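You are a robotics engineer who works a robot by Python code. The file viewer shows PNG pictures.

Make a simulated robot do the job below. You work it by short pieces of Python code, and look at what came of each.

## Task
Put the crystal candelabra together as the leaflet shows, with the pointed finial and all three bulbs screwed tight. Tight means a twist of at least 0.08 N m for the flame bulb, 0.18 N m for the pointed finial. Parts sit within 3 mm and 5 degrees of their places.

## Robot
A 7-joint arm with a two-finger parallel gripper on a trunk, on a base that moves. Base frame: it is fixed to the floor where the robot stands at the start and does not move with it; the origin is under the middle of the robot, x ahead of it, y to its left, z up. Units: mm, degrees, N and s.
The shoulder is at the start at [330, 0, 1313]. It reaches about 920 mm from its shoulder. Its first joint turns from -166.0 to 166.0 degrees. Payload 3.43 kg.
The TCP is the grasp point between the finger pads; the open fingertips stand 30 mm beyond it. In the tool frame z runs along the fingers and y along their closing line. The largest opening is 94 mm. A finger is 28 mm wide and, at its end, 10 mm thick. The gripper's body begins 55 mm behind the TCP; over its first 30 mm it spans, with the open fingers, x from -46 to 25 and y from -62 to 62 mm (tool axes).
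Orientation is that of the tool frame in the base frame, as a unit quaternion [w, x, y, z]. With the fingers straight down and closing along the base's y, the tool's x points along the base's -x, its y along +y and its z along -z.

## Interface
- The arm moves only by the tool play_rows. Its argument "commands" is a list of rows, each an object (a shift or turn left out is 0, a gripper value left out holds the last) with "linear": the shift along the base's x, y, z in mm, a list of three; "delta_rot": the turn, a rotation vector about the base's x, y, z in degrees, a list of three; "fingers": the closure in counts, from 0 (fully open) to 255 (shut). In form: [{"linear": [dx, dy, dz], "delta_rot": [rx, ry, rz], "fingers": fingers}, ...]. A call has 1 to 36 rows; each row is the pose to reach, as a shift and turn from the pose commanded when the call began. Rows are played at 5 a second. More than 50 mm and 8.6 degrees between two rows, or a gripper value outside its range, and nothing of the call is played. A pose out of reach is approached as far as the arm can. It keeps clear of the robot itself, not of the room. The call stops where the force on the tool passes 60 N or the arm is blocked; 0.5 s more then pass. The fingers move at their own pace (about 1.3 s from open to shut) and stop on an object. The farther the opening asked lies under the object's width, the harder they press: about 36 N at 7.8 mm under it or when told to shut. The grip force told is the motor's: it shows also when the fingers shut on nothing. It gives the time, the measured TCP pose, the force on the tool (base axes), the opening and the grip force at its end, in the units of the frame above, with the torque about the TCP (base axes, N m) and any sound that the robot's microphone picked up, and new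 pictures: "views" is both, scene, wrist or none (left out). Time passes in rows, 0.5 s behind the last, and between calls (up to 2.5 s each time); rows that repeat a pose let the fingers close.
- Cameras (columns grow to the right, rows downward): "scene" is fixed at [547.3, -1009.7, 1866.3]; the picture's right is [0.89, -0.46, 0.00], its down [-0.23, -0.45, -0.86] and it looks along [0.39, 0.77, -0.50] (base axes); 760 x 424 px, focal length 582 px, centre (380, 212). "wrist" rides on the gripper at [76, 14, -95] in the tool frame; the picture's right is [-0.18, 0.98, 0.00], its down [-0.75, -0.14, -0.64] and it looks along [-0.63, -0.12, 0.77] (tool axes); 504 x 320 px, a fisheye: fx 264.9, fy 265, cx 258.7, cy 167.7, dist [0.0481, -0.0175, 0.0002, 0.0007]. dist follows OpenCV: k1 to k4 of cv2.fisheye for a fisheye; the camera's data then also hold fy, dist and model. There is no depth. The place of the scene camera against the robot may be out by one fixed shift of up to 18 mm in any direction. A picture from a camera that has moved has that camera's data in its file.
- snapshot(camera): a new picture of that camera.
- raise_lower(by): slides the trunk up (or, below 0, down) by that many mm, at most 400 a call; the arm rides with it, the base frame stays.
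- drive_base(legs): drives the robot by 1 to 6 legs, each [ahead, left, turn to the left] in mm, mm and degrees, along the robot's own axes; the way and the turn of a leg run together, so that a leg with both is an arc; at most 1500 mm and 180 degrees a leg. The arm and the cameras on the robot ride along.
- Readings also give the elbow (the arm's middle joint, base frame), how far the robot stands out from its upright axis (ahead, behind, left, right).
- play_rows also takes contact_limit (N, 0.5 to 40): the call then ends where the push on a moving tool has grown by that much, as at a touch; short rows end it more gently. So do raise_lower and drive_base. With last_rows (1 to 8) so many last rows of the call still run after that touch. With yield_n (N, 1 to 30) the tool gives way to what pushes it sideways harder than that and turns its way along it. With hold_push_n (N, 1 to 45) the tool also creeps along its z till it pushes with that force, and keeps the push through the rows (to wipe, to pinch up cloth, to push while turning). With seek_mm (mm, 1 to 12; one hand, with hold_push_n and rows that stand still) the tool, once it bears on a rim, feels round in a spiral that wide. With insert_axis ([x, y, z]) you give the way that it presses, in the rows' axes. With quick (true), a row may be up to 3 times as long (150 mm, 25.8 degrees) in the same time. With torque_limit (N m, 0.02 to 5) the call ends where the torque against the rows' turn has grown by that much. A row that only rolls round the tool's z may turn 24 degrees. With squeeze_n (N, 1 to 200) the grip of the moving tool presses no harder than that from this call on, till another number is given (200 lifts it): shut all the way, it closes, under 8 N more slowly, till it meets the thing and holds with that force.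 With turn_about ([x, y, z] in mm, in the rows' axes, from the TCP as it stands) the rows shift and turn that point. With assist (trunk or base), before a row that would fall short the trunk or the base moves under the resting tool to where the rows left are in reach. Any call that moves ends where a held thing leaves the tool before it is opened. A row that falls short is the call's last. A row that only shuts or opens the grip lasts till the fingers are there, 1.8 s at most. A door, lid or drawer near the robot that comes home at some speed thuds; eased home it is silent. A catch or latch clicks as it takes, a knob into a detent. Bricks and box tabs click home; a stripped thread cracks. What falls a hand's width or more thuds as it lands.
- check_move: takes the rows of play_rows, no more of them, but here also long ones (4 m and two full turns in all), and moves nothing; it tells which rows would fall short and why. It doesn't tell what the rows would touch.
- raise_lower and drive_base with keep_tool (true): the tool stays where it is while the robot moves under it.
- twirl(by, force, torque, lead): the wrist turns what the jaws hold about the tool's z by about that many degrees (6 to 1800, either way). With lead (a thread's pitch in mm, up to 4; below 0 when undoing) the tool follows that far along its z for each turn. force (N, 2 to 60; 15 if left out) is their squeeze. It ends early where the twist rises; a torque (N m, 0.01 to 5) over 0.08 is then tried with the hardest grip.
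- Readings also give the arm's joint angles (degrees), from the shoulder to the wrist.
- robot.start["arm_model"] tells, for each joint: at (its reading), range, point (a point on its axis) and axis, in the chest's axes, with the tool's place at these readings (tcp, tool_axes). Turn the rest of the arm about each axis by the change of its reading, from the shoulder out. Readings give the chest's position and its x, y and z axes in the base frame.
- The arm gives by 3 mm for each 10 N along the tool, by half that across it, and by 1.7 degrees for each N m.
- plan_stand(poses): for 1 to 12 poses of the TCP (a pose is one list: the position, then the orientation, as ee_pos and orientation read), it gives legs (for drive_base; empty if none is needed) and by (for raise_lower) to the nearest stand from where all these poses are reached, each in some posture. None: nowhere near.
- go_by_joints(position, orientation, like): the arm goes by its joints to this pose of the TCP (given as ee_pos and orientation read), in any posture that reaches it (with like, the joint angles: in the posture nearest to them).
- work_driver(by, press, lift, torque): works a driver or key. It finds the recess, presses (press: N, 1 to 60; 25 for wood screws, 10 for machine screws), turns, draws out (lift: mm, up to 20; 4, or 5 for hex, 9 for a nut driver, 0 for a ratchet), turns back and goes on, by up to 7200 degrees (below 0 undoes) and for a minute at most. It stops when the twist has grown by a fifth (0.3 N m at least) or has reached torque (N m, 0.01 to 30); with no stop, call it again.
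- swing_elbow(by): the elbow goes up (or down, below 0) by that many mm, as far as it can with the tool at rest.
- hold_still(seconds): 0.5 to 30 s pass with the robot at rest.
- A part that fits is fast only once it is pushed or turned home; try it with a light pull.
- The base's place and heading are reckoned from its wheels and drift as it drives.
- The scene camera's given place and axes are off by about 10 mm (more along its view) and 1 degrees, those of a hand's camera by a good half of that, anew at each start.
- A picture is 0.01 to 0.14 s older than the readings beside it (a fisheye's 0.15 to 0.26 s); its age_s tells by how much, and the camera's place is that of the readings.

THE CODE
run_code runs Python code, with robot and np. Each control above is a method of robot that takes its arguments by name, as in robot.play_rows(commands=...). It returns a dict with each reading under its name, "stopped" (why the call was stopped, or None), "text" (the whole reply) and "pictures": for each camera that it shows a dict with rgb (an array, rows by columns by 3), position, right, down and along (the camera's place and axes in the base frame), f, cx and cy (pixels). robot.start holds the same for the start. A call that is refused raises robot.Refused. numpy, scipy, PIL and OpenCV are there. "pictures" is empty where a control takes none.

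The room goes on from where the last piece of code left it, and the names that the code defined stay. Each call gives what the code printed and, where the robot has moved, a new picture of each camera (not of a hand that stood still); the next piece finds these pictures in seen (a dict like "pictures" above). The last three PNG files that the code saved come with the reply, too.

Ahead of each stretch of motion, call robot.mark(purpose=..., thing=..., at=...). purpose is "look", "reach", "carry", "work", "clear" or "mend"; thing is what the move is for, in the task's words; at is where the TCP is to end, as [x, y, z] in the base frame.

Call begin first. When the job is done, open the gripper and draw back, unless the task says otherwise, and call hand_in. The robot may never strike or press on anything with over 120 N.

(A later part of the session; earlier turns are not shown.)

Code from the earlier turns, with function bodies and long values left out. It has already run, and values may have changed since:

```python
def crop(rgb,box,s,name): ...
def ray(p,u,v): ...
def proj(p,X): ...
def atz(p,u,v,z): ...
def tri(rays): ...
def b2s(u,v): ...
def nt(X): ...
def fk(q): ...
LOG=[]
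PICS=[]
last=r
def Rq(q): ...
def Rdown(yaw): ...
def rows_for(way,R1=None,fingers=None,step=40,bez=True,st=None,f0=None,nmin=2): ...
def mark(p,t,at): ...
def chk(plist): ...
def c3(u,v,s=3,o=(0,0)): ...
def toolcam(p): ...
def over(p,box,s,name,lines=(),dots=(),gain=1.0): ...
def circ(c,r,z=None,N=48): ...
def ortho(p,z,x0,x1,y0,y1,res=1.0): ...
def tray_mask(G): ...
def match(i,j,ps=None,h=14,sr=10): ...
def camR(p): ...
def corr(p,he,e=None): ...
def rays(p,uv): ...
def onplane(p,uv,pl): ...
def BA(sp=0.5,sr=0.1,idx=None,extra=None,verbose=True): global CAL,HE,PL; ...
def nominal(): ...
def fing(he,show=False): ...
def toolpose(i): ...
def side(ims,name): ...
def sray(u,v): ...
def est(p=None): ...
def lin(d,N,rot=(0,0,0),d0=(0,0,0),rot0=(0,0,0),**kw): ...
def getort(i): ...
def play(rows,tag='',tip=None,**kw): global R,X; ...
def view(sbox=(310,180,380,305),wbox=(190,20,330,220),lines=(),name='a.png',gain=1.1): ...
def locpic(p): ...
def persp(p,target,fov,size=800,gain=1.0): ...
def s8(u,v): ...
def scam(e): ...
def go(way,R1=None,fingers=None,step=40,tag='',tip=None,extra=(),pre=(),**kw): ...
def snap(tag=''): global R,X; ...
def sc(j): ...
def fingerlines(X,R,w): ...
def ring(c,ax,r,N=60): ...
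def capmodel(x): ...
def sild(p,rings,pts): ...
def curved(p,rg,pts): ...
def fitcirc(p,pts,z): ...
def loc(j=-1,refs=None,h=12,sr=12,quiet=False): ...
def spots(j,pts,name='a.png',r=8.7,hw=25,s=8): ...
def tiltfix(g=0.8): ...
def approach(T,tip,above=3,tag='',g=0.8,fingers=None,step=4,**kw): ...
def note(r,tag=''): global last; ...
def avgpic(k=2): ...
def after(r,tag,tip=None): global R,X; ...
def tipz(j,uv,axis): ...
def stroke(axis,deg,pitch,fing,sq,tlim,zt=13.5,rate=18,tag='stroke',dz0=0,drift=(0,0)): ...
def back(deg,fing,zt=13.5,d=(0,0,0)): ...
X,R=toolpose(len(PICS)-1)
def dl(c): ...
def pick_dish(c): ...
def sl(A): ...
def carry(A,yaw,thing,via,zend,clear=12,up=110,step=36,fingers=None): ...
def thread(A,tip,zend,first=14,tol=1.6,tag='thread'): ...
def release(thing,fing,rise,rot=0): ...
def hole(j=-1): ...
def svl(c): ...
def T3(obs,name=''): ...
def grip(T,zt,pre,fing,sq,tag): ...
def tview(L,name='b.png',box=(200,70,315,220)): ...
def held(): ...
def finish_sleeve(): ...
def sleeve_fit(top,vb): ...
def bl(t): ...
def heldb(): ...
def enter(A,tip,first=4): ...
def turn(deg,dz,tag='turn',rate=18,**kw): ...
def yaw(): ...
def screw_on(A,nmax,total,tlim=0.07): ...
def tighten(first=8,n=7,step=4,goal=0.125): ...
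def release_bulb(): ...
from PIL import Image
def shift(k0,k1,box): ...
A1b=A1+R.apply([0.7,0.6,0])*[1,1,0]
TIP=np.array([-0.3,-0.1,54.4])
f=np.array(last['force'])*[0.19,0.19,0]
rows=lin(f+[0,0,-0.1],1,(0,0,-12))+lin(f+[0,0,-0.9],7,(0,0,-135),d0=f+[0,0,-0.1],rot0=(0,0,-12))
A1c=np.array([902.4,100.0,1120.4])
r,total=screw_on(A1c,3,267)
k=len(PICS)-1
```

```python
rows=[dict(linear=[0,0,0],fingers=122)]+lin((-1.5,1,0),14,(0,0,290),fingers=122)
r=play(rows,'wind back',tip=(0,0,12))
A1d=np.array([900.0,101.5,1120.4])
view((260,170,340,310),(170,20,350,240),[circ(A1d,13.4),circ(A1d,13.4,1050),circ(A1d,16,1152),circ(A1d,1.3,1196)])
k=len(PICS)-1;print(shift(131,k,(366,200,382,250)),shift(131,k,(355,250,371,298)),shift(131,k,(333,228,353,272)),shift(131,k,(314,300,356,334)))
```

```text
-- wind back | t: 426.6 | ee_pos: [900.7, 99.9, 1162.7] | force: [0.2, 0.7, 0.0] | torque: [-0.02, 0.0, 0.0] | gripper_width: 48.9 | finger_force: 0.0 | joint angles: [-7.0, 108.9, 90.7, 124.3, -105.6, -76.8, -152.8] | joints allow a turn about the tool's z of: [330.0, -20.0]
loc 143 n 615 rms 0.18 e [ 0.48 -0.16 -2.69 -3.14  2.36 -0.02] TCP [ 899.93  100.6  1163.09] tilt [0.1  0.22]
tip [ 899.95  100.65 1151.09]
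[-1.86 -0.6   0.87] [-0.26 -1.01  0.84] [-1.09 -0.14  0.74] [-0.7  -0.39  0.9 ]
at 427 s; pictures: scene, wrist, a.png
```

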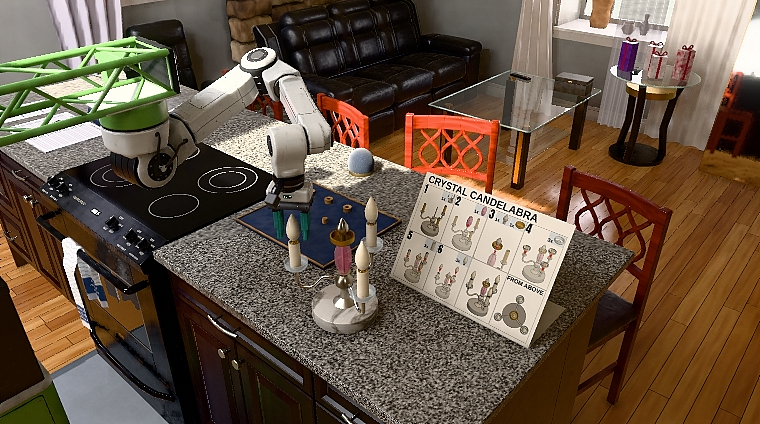

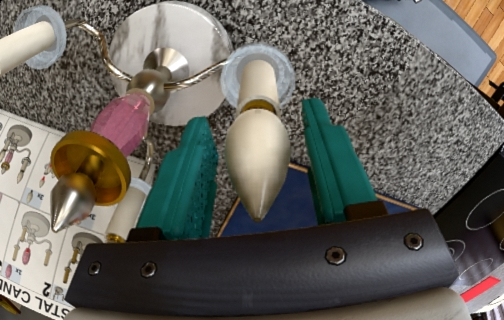

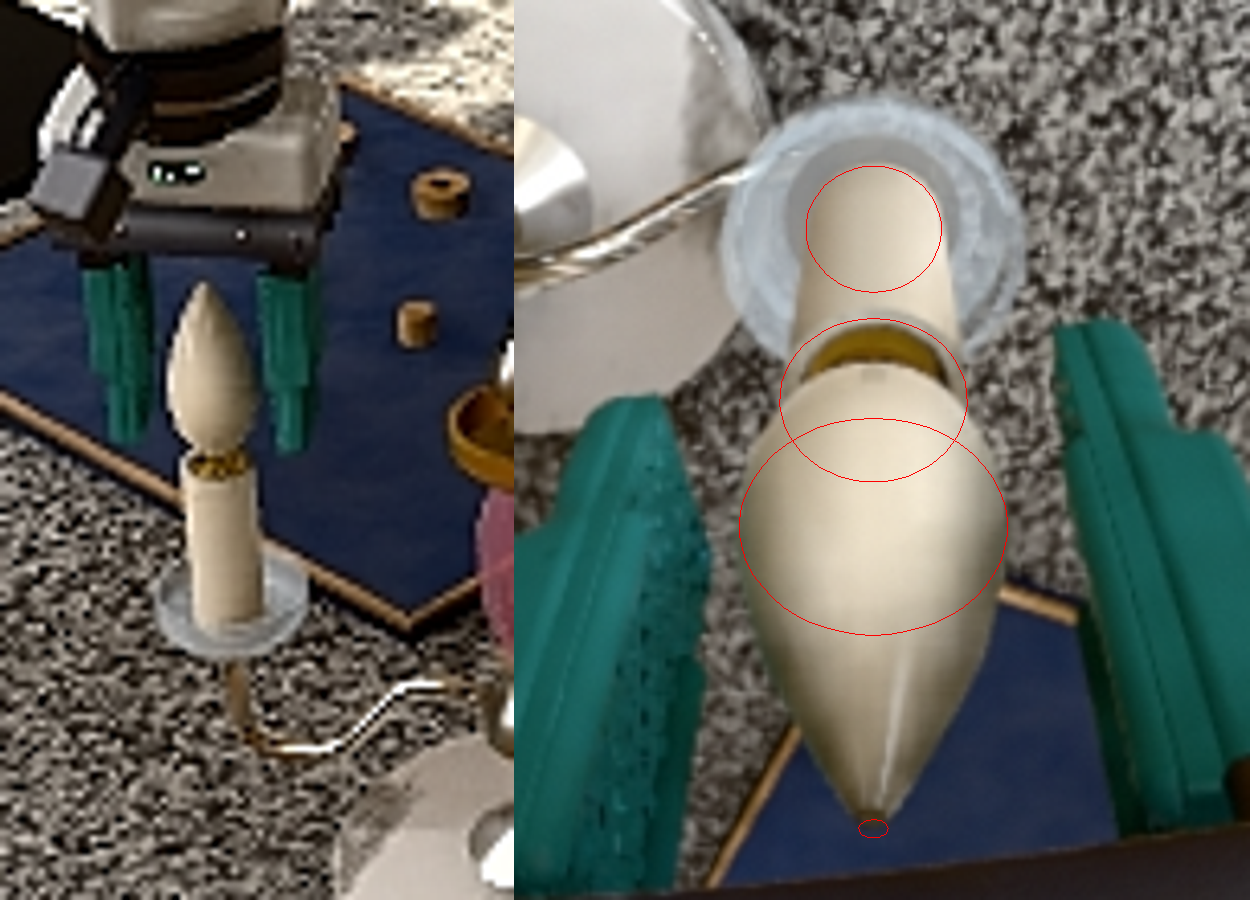

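```python
A1d=np.array([899.9,101.1,1120.4])
j0=last['joint angles'][6]
r=stroke(A1d,140,2.5,190,10,0.07,zt=12,rate=10,dz0=-1.0)
if not r['stopped'] and np.linalg.norm(r['force'][:2])<8:
    f=np.array(r['force'])*[0.19,0.19,0.15]
    rows=lin(f+[0,0,-0.1],1,(0,0,-9))+lin(f+[0,0,-1.0],15,(0,0,-150),d0=f+[0,0,-0.1],rot0=(0,0,-9))
    r=play(rows,'stroke',tip=(0,0,12),torque_limit=0.07)
total+=r['joint angles'][6]-j0;print('TOTAL',total)
view((260,170,340,310),(170,20,350,240),[circ(A1d,13.4),circ(A1d,13.4,1050),circ(A1d,16,1150),circ(A1d,1.3,1193)])
k=len(PICS)-1;print(shift(143,k,(364,200,380,250)),shift(143,k,(355,250,371,298)),shift(143,k,(333,228,353,272)),shift(143,k,(314,300,356,334)))
```

```text
-- stroke | t: 431.8 | ee_pos: [899.5, 100.1, 1160.8] | force: [-0.6, -3.6, 0.7] | torque: [-0.09, 0.01, 0.01] | gripper_width: 31.2 | finger_force: 8.7 | joint angles: [-5.3, 96.0, 82.6, 124.1, -98.9, -90.9, -15.8] | joints allow a turn about the tool's z of: [190.0, -160.0]
loc 144 n 567 rms 0.18 e [-0.02  0.21  1.41 -1.75  0.63  0.61] TCP [ 899.94   99.93 1160.59] tilt [-0.06  0.03]
tip [ 899.93   99.93 1148.59]
-- stroke | t: 434.9 | ee_pos: [899.3, 99.6, 1158.0] | force: [7.3, -0.1, -0.2] | torque: [0.0, -0.03, -0.08] | gripper_width: 31.2 | finger_force: 9.3 | joint angles: [-3.9, 89.6, 78.1, 124.7, -95.6, -98.3, 98.3] | joints allow a turn about the tool's z of: [70.0, -270.0] | stopped in row 14: the torque grew by the amount asked; the commanded pose is now the measured one
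loc 145 n 810 rms 0.14 e [ 0.14  0.14 -2.11 -0.31 -3.4   0.79] TCP [ 899.34  100.64 1159.69] tilt [0.67 0.21]
tip [ 899.48  100.68 1147.69]
TOTAL 1051.2
[-0.09 -0.05  0.95] [ 0.07 -0.07  0.97] [-0.08 -0.02  0.93] [-0.05 -0.01  1.  ]
at 435 s; pictures: scene, wrist, a.png
```

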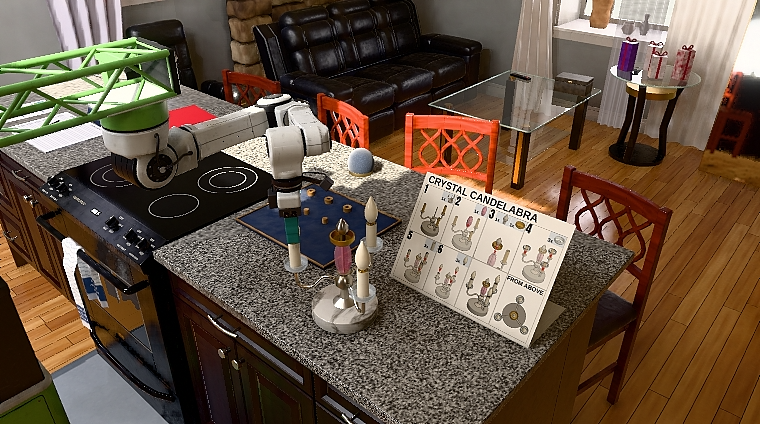

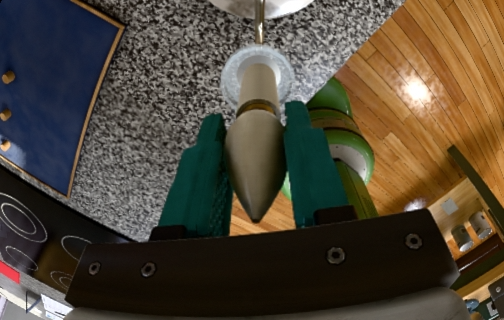

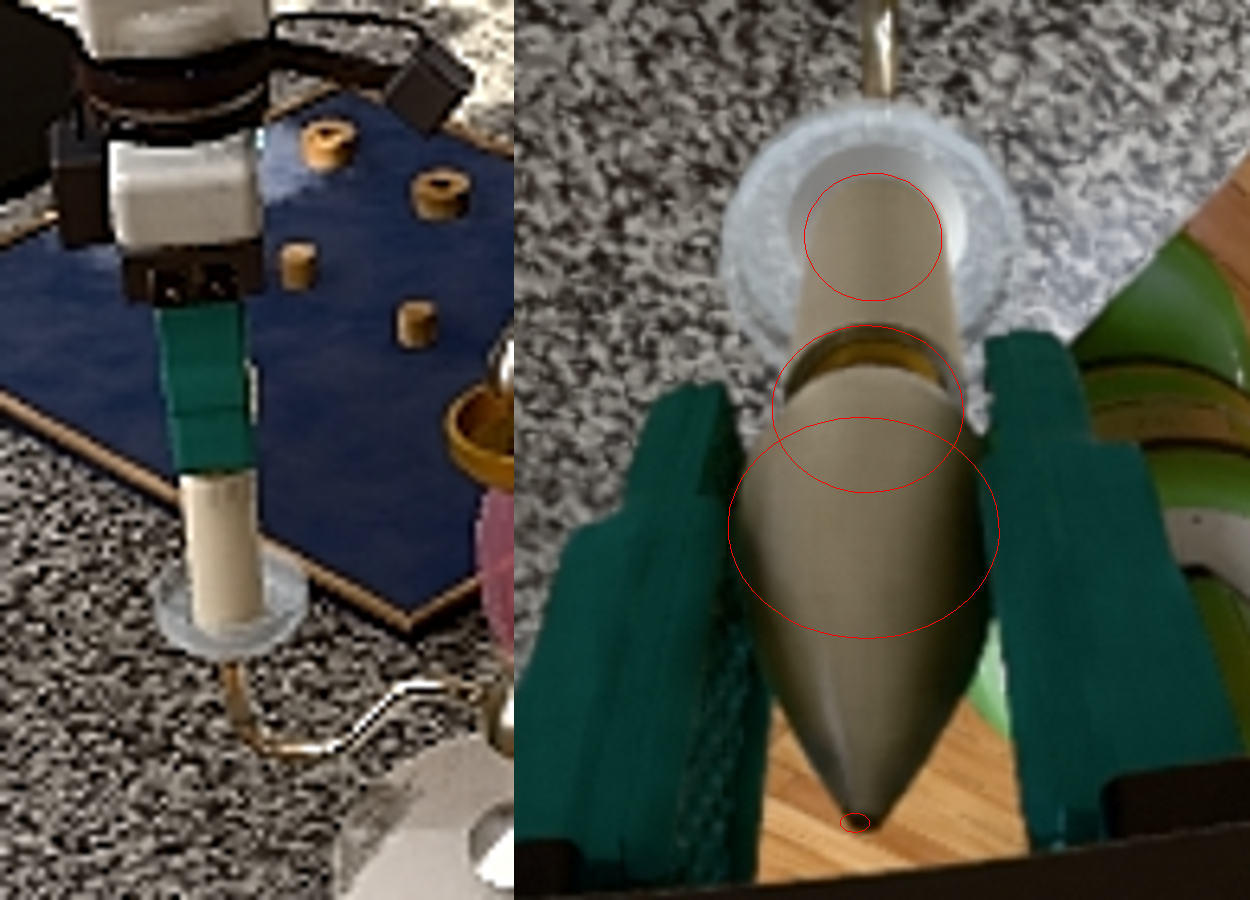

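```python
T=tighten(first=8,n=10,step=3)
view((260,170,340,310),(170,20,350,240),[circ(A1d,13.4),circ(A1d,13.4,1050),circ(A1d,16,1150),circ(A1d,1.3,1193)])
k=len(PICS)-1;print(shift(143,k,(364,200,380,250)),shift(143,k,(355,250,371,298)),shift(143,k,(333,228,353,272)),shift(143,k,(314,300,356,334)))
```

```text
-- firm | t: 435.9 | ee_pos: [899.4, 99.6, 1158.1] | force: [0.8, 0.0, 0.1] | torque: [-0.09, 0.0, 0.08] | gripper_width: 30.8 | finger_force: 13.4 | joint angles: [-4.1, 89.8, 78.3, 124.5, -95.9, -97.9, 106.3] | joints allow a turn about the tool's z of: [60.0, -280.0]
-- tighten | t: 436.4 | ee_pos: [899.4, 99.7, 1158.1] | force: [0.3, 1.0, -0.3] | torque: [-0.06, 0.06, 0.15] | gripper_width: 30.8 | finger_force: 13.3 | joint angles: [-4.2, 89.5, 78.0, 124.6, -95.7, -98.1, 109.1] | joints allow a turn about the tool's z of: [60.0, -280.0]
-- tighten | t: 436.9 | ee_pos: [899.2, 99.7, 1158.1] | force: [3.5, 2.0, 0.5] | torque: [-0.07, -0.03, 0.17] | gripper_width: 31.1 | finger_force: 14.6 | joint angles: [-4.0, 89.3, 77.9, 124.6, -95.6, -98.3, 111.7] | joints allow a turn about the tool's z of: [60.0, -290.0]
TORQUES [0.08, 0.15, 0.17]
-- tight | t: 436.9 | ee_pos: [899.2, 99.7, 1158.1] | force: [3.5, 2.0, 0.5] | torque: [-0.07, -0.03, 0.17] | gripper_width: 31.1 | finger_force: 14.6 | joint angles: [-4.0, 89.3, 77.9, 124.6, -95.6, -98.3, 111.7] | joints allow a turn about the tool's z of: [60.0, -290.0]
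loc 146 n 731 rms 0.14 e [ 0.1  -0.04  2.24  1.9   2.76 -0.1 ] TCP [ 898.86  100.65 1159.86] tilt [ 0.66 -0.1 ]
yaw 150.4
[-0.09 -0.04  0.94] [ 0.07 -0.08  0.97] [-0.08 -0.01  0.93] [-0.05 -0.01  1.  ]
at 437 s; pictures: scene, wrist, a.png
```

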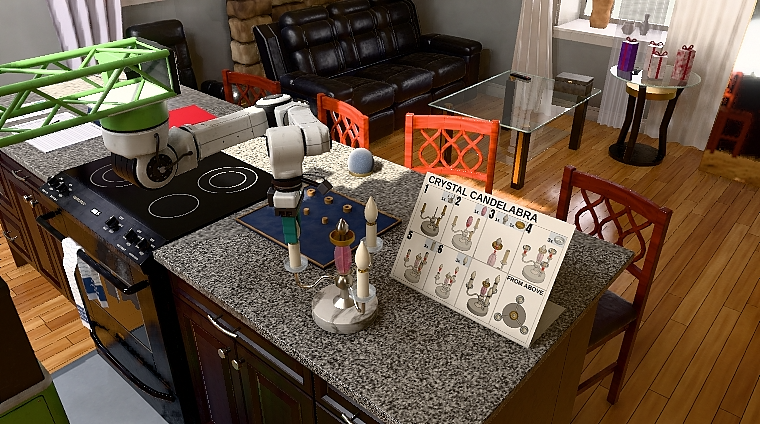

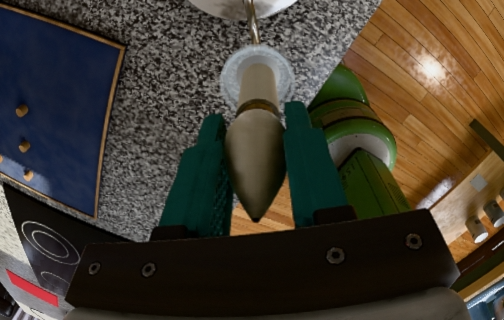

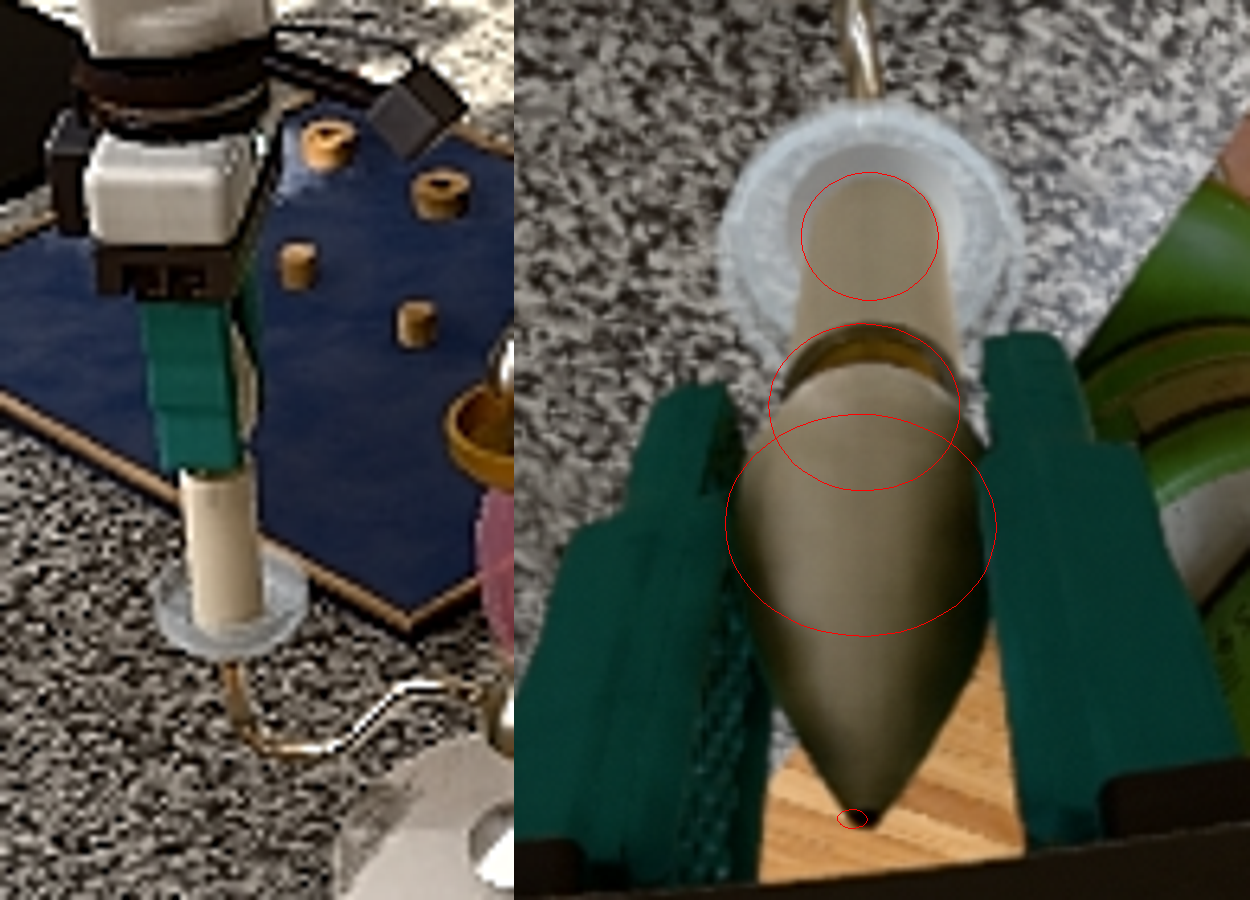

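```python
end=np.array([970,260,1310.])
mark('clear','flame bulb',end)
d=end-X
rows=[dict(linear=[0,0,0],fingers=135)]+lin((0,0,12),1,(0,0,5),fingers=95)+lin((0,0,82),4,(0,0,38),d0=(0,0,12),rot0=(0,0,5),fingers=95)
pts=[(5,10,106),(18,38,126),(33,72,139),(48,106,146),(61,136,149),(68,153,150),tuple(d)]
for i,p in enumerate(pts): rows.append(dict(linear=[float(x) for x in p],delta_rot=[0,0,float(38+[7,14,21,28,34,38,40][i])],fingers=0))
ck=robot.check_move(commands=rows)['text'];print(ck)
assert ck.startswith('every')
r=play(rows,'clear')
view((270,185,400,345),(250,0,504,260),[])
```

```text
every row is in reach
-- clear | t: 440.9 | ee_pos: [968.8, 259.1, 1309.2] | force: [0.3, -0.8, 0.2] | torque: [-0.01, -0.02, -0.01] | gripper_width: 93.7 | finger_force: 0.0 | joint angles: [-32.5, 102.9, 64.5, 113.0, -113.1, -105.7, 68.3] | joints allow a turn about the tool's z of: [110.0, -30.0]
loc 147 n 1747 rms 0.18 e [ 0.2   0.06 -0.06 -0.08 -0.21  1.15] TCP [ 968.08  259.17 1311.31] tilt [0.6  0.39]
at 441 s; pictures: scene, wrist, a.png
```

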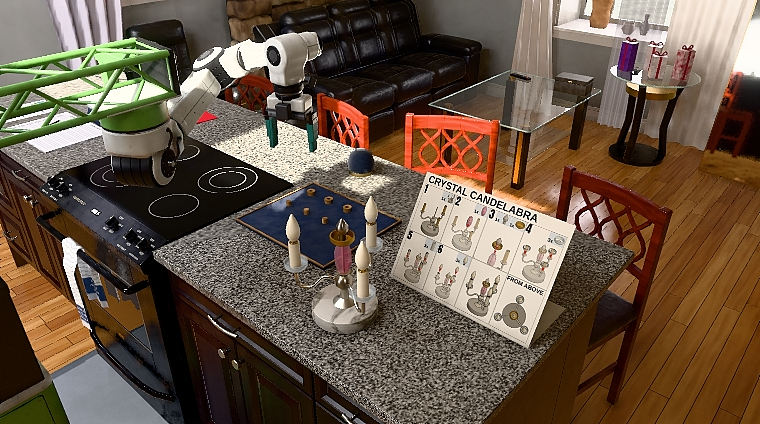

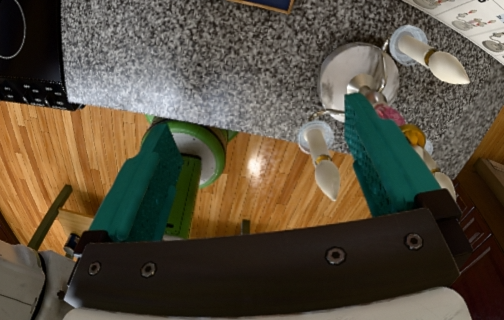

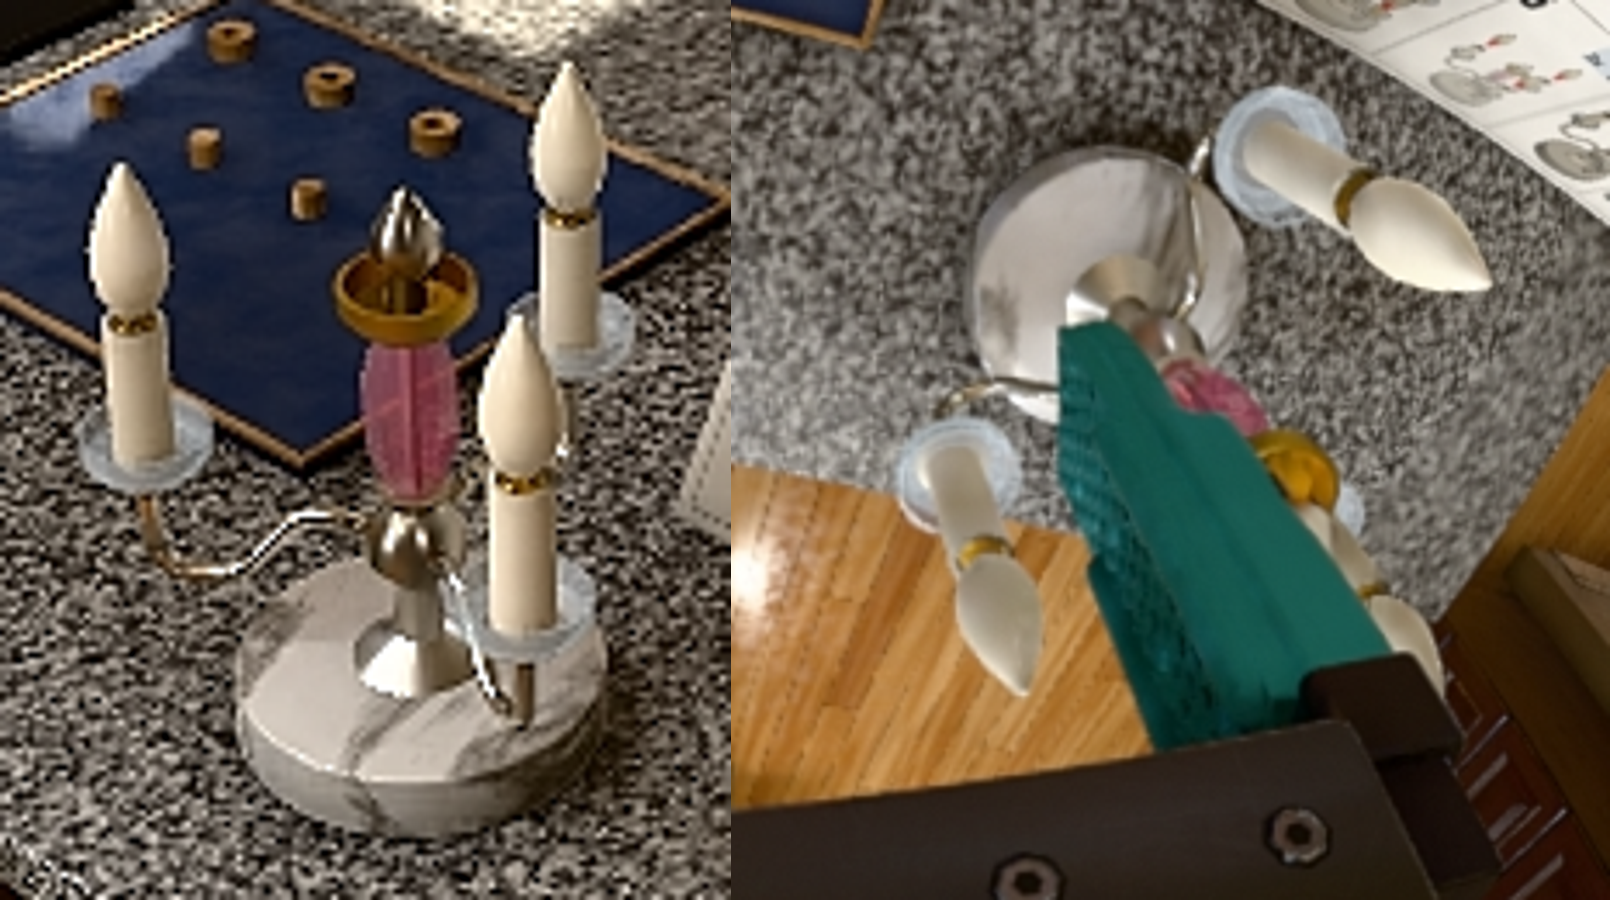

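```python
a=robot.start['pictures']['scene']['rgb'];b=PICS[-1]['scene']['rgb'].astype(np.uint8)
Image.fromarray(np.vstack([a,b])).resize((1330,1484),Image.LANCZOS).save('b.png')
l1=Image.fromarray(b[170:350,385:580]).resize((975,900),Image.LANCZOS)
l2=Image.fromarray(PICS[117]['rgb'].astype(np.uint8)[0:230,0:230]).rotate(180).resize((900,900),Image.LANCZOS)
im=Image.new('RGB',(1875,900));im.paste(l1,(0,0));im.paste(l2,(975,0));im.save('c.png')
print([ (x['t'] if 't' in x else None,[l for l in x['text'].split('\n') if 'sound' in l.lower() or 'heard' in l.lower()]) for x in LOG if 'sound' in x['text'].lower() or 'heard' in x['text'].lower()])
print('max force',max(np.linalg.norm(x['force']) for x in LOG if 'force' in x))
```

```text
[]
max force 41.11277173823239
at 441 s; pictures: b.png, c.png
```

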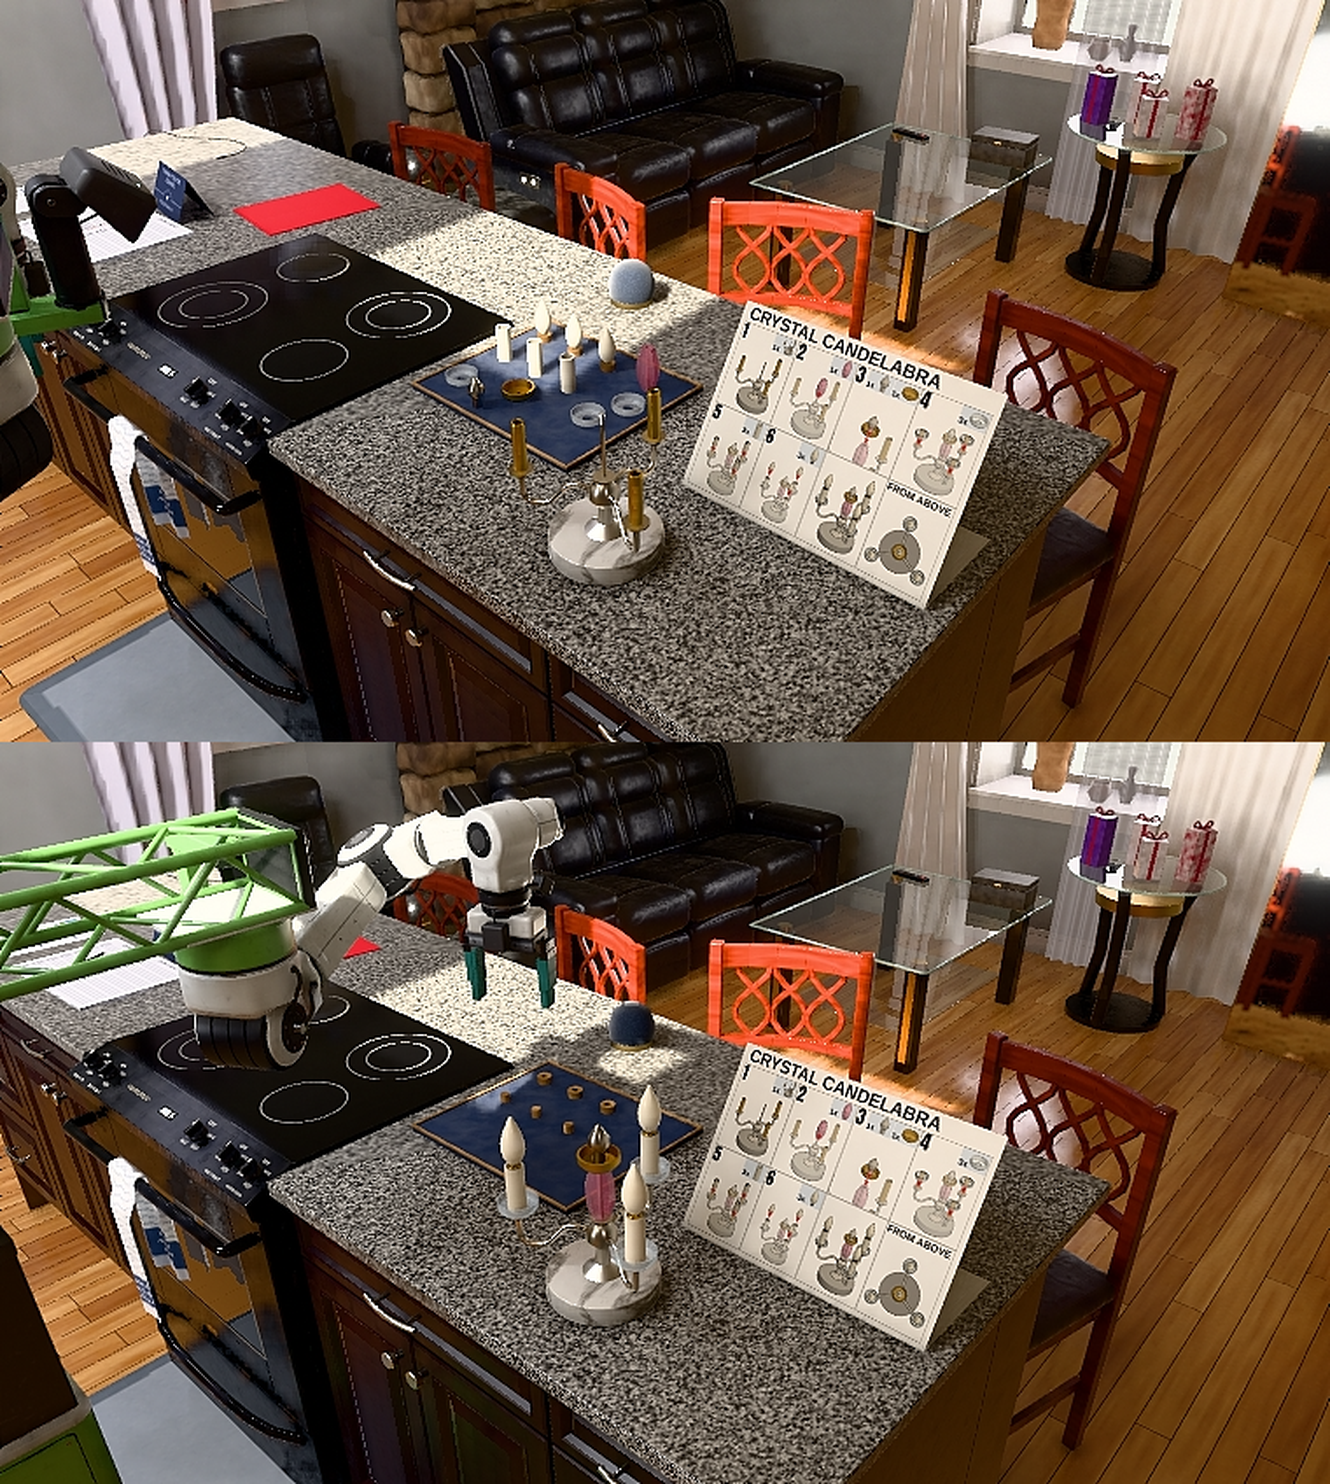

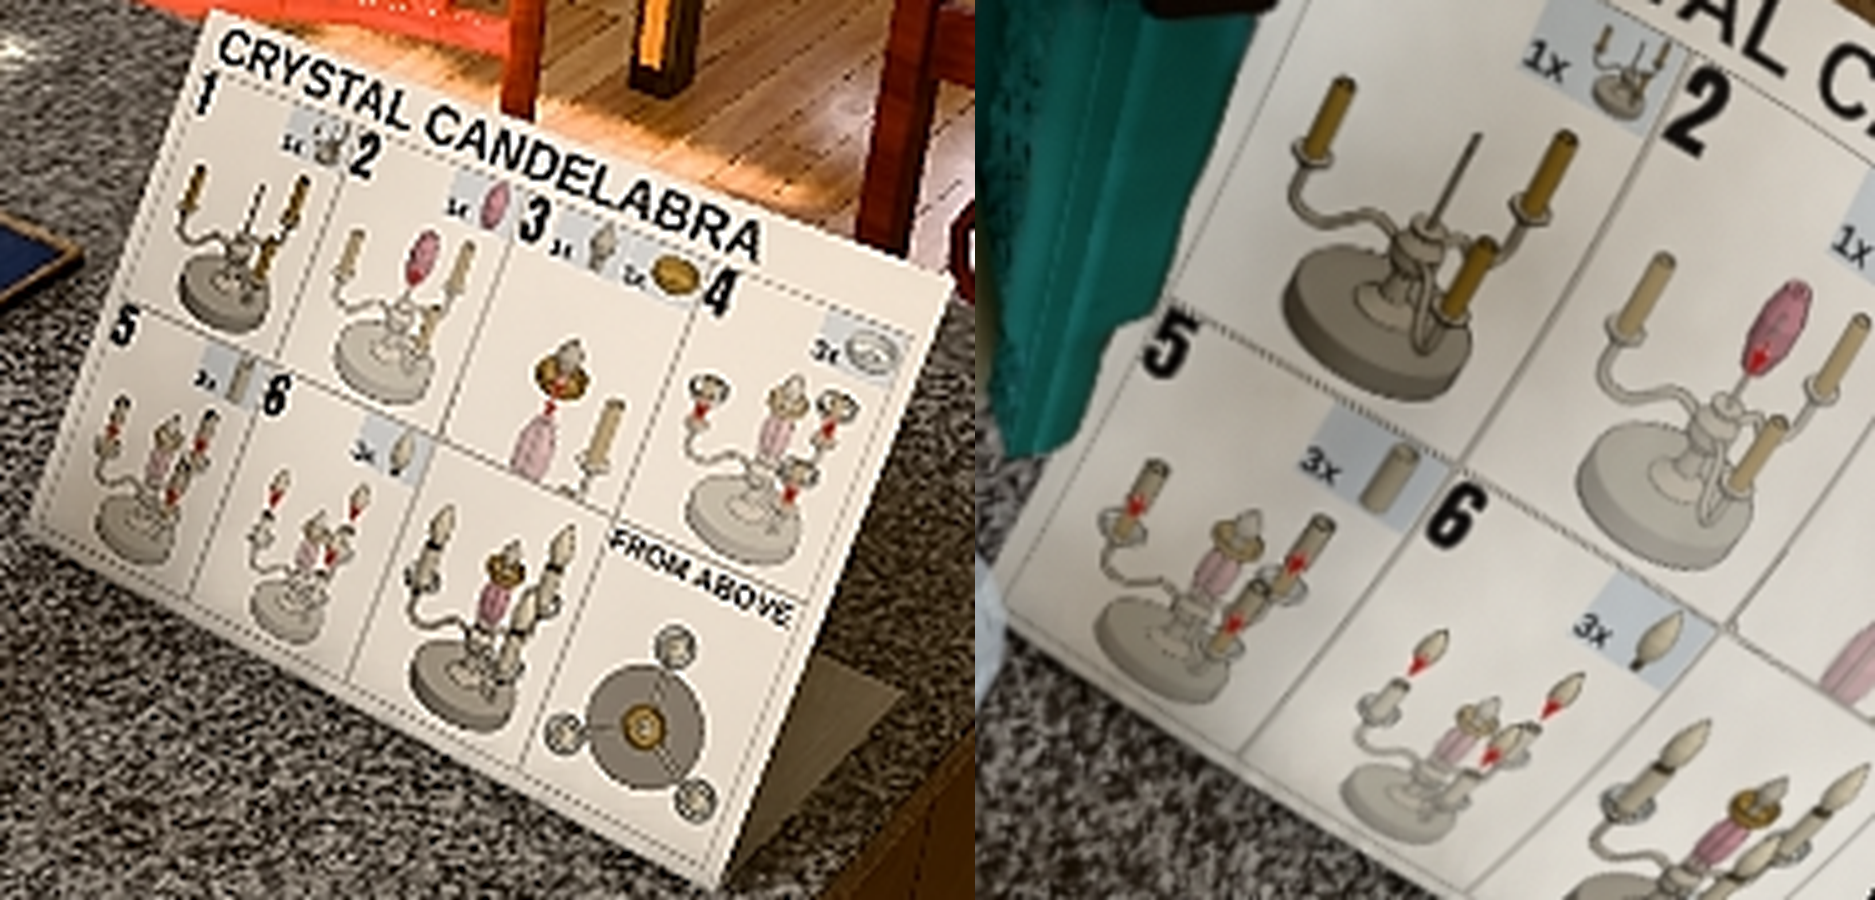

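Request:
hand_in()

```text
Handed in.
```

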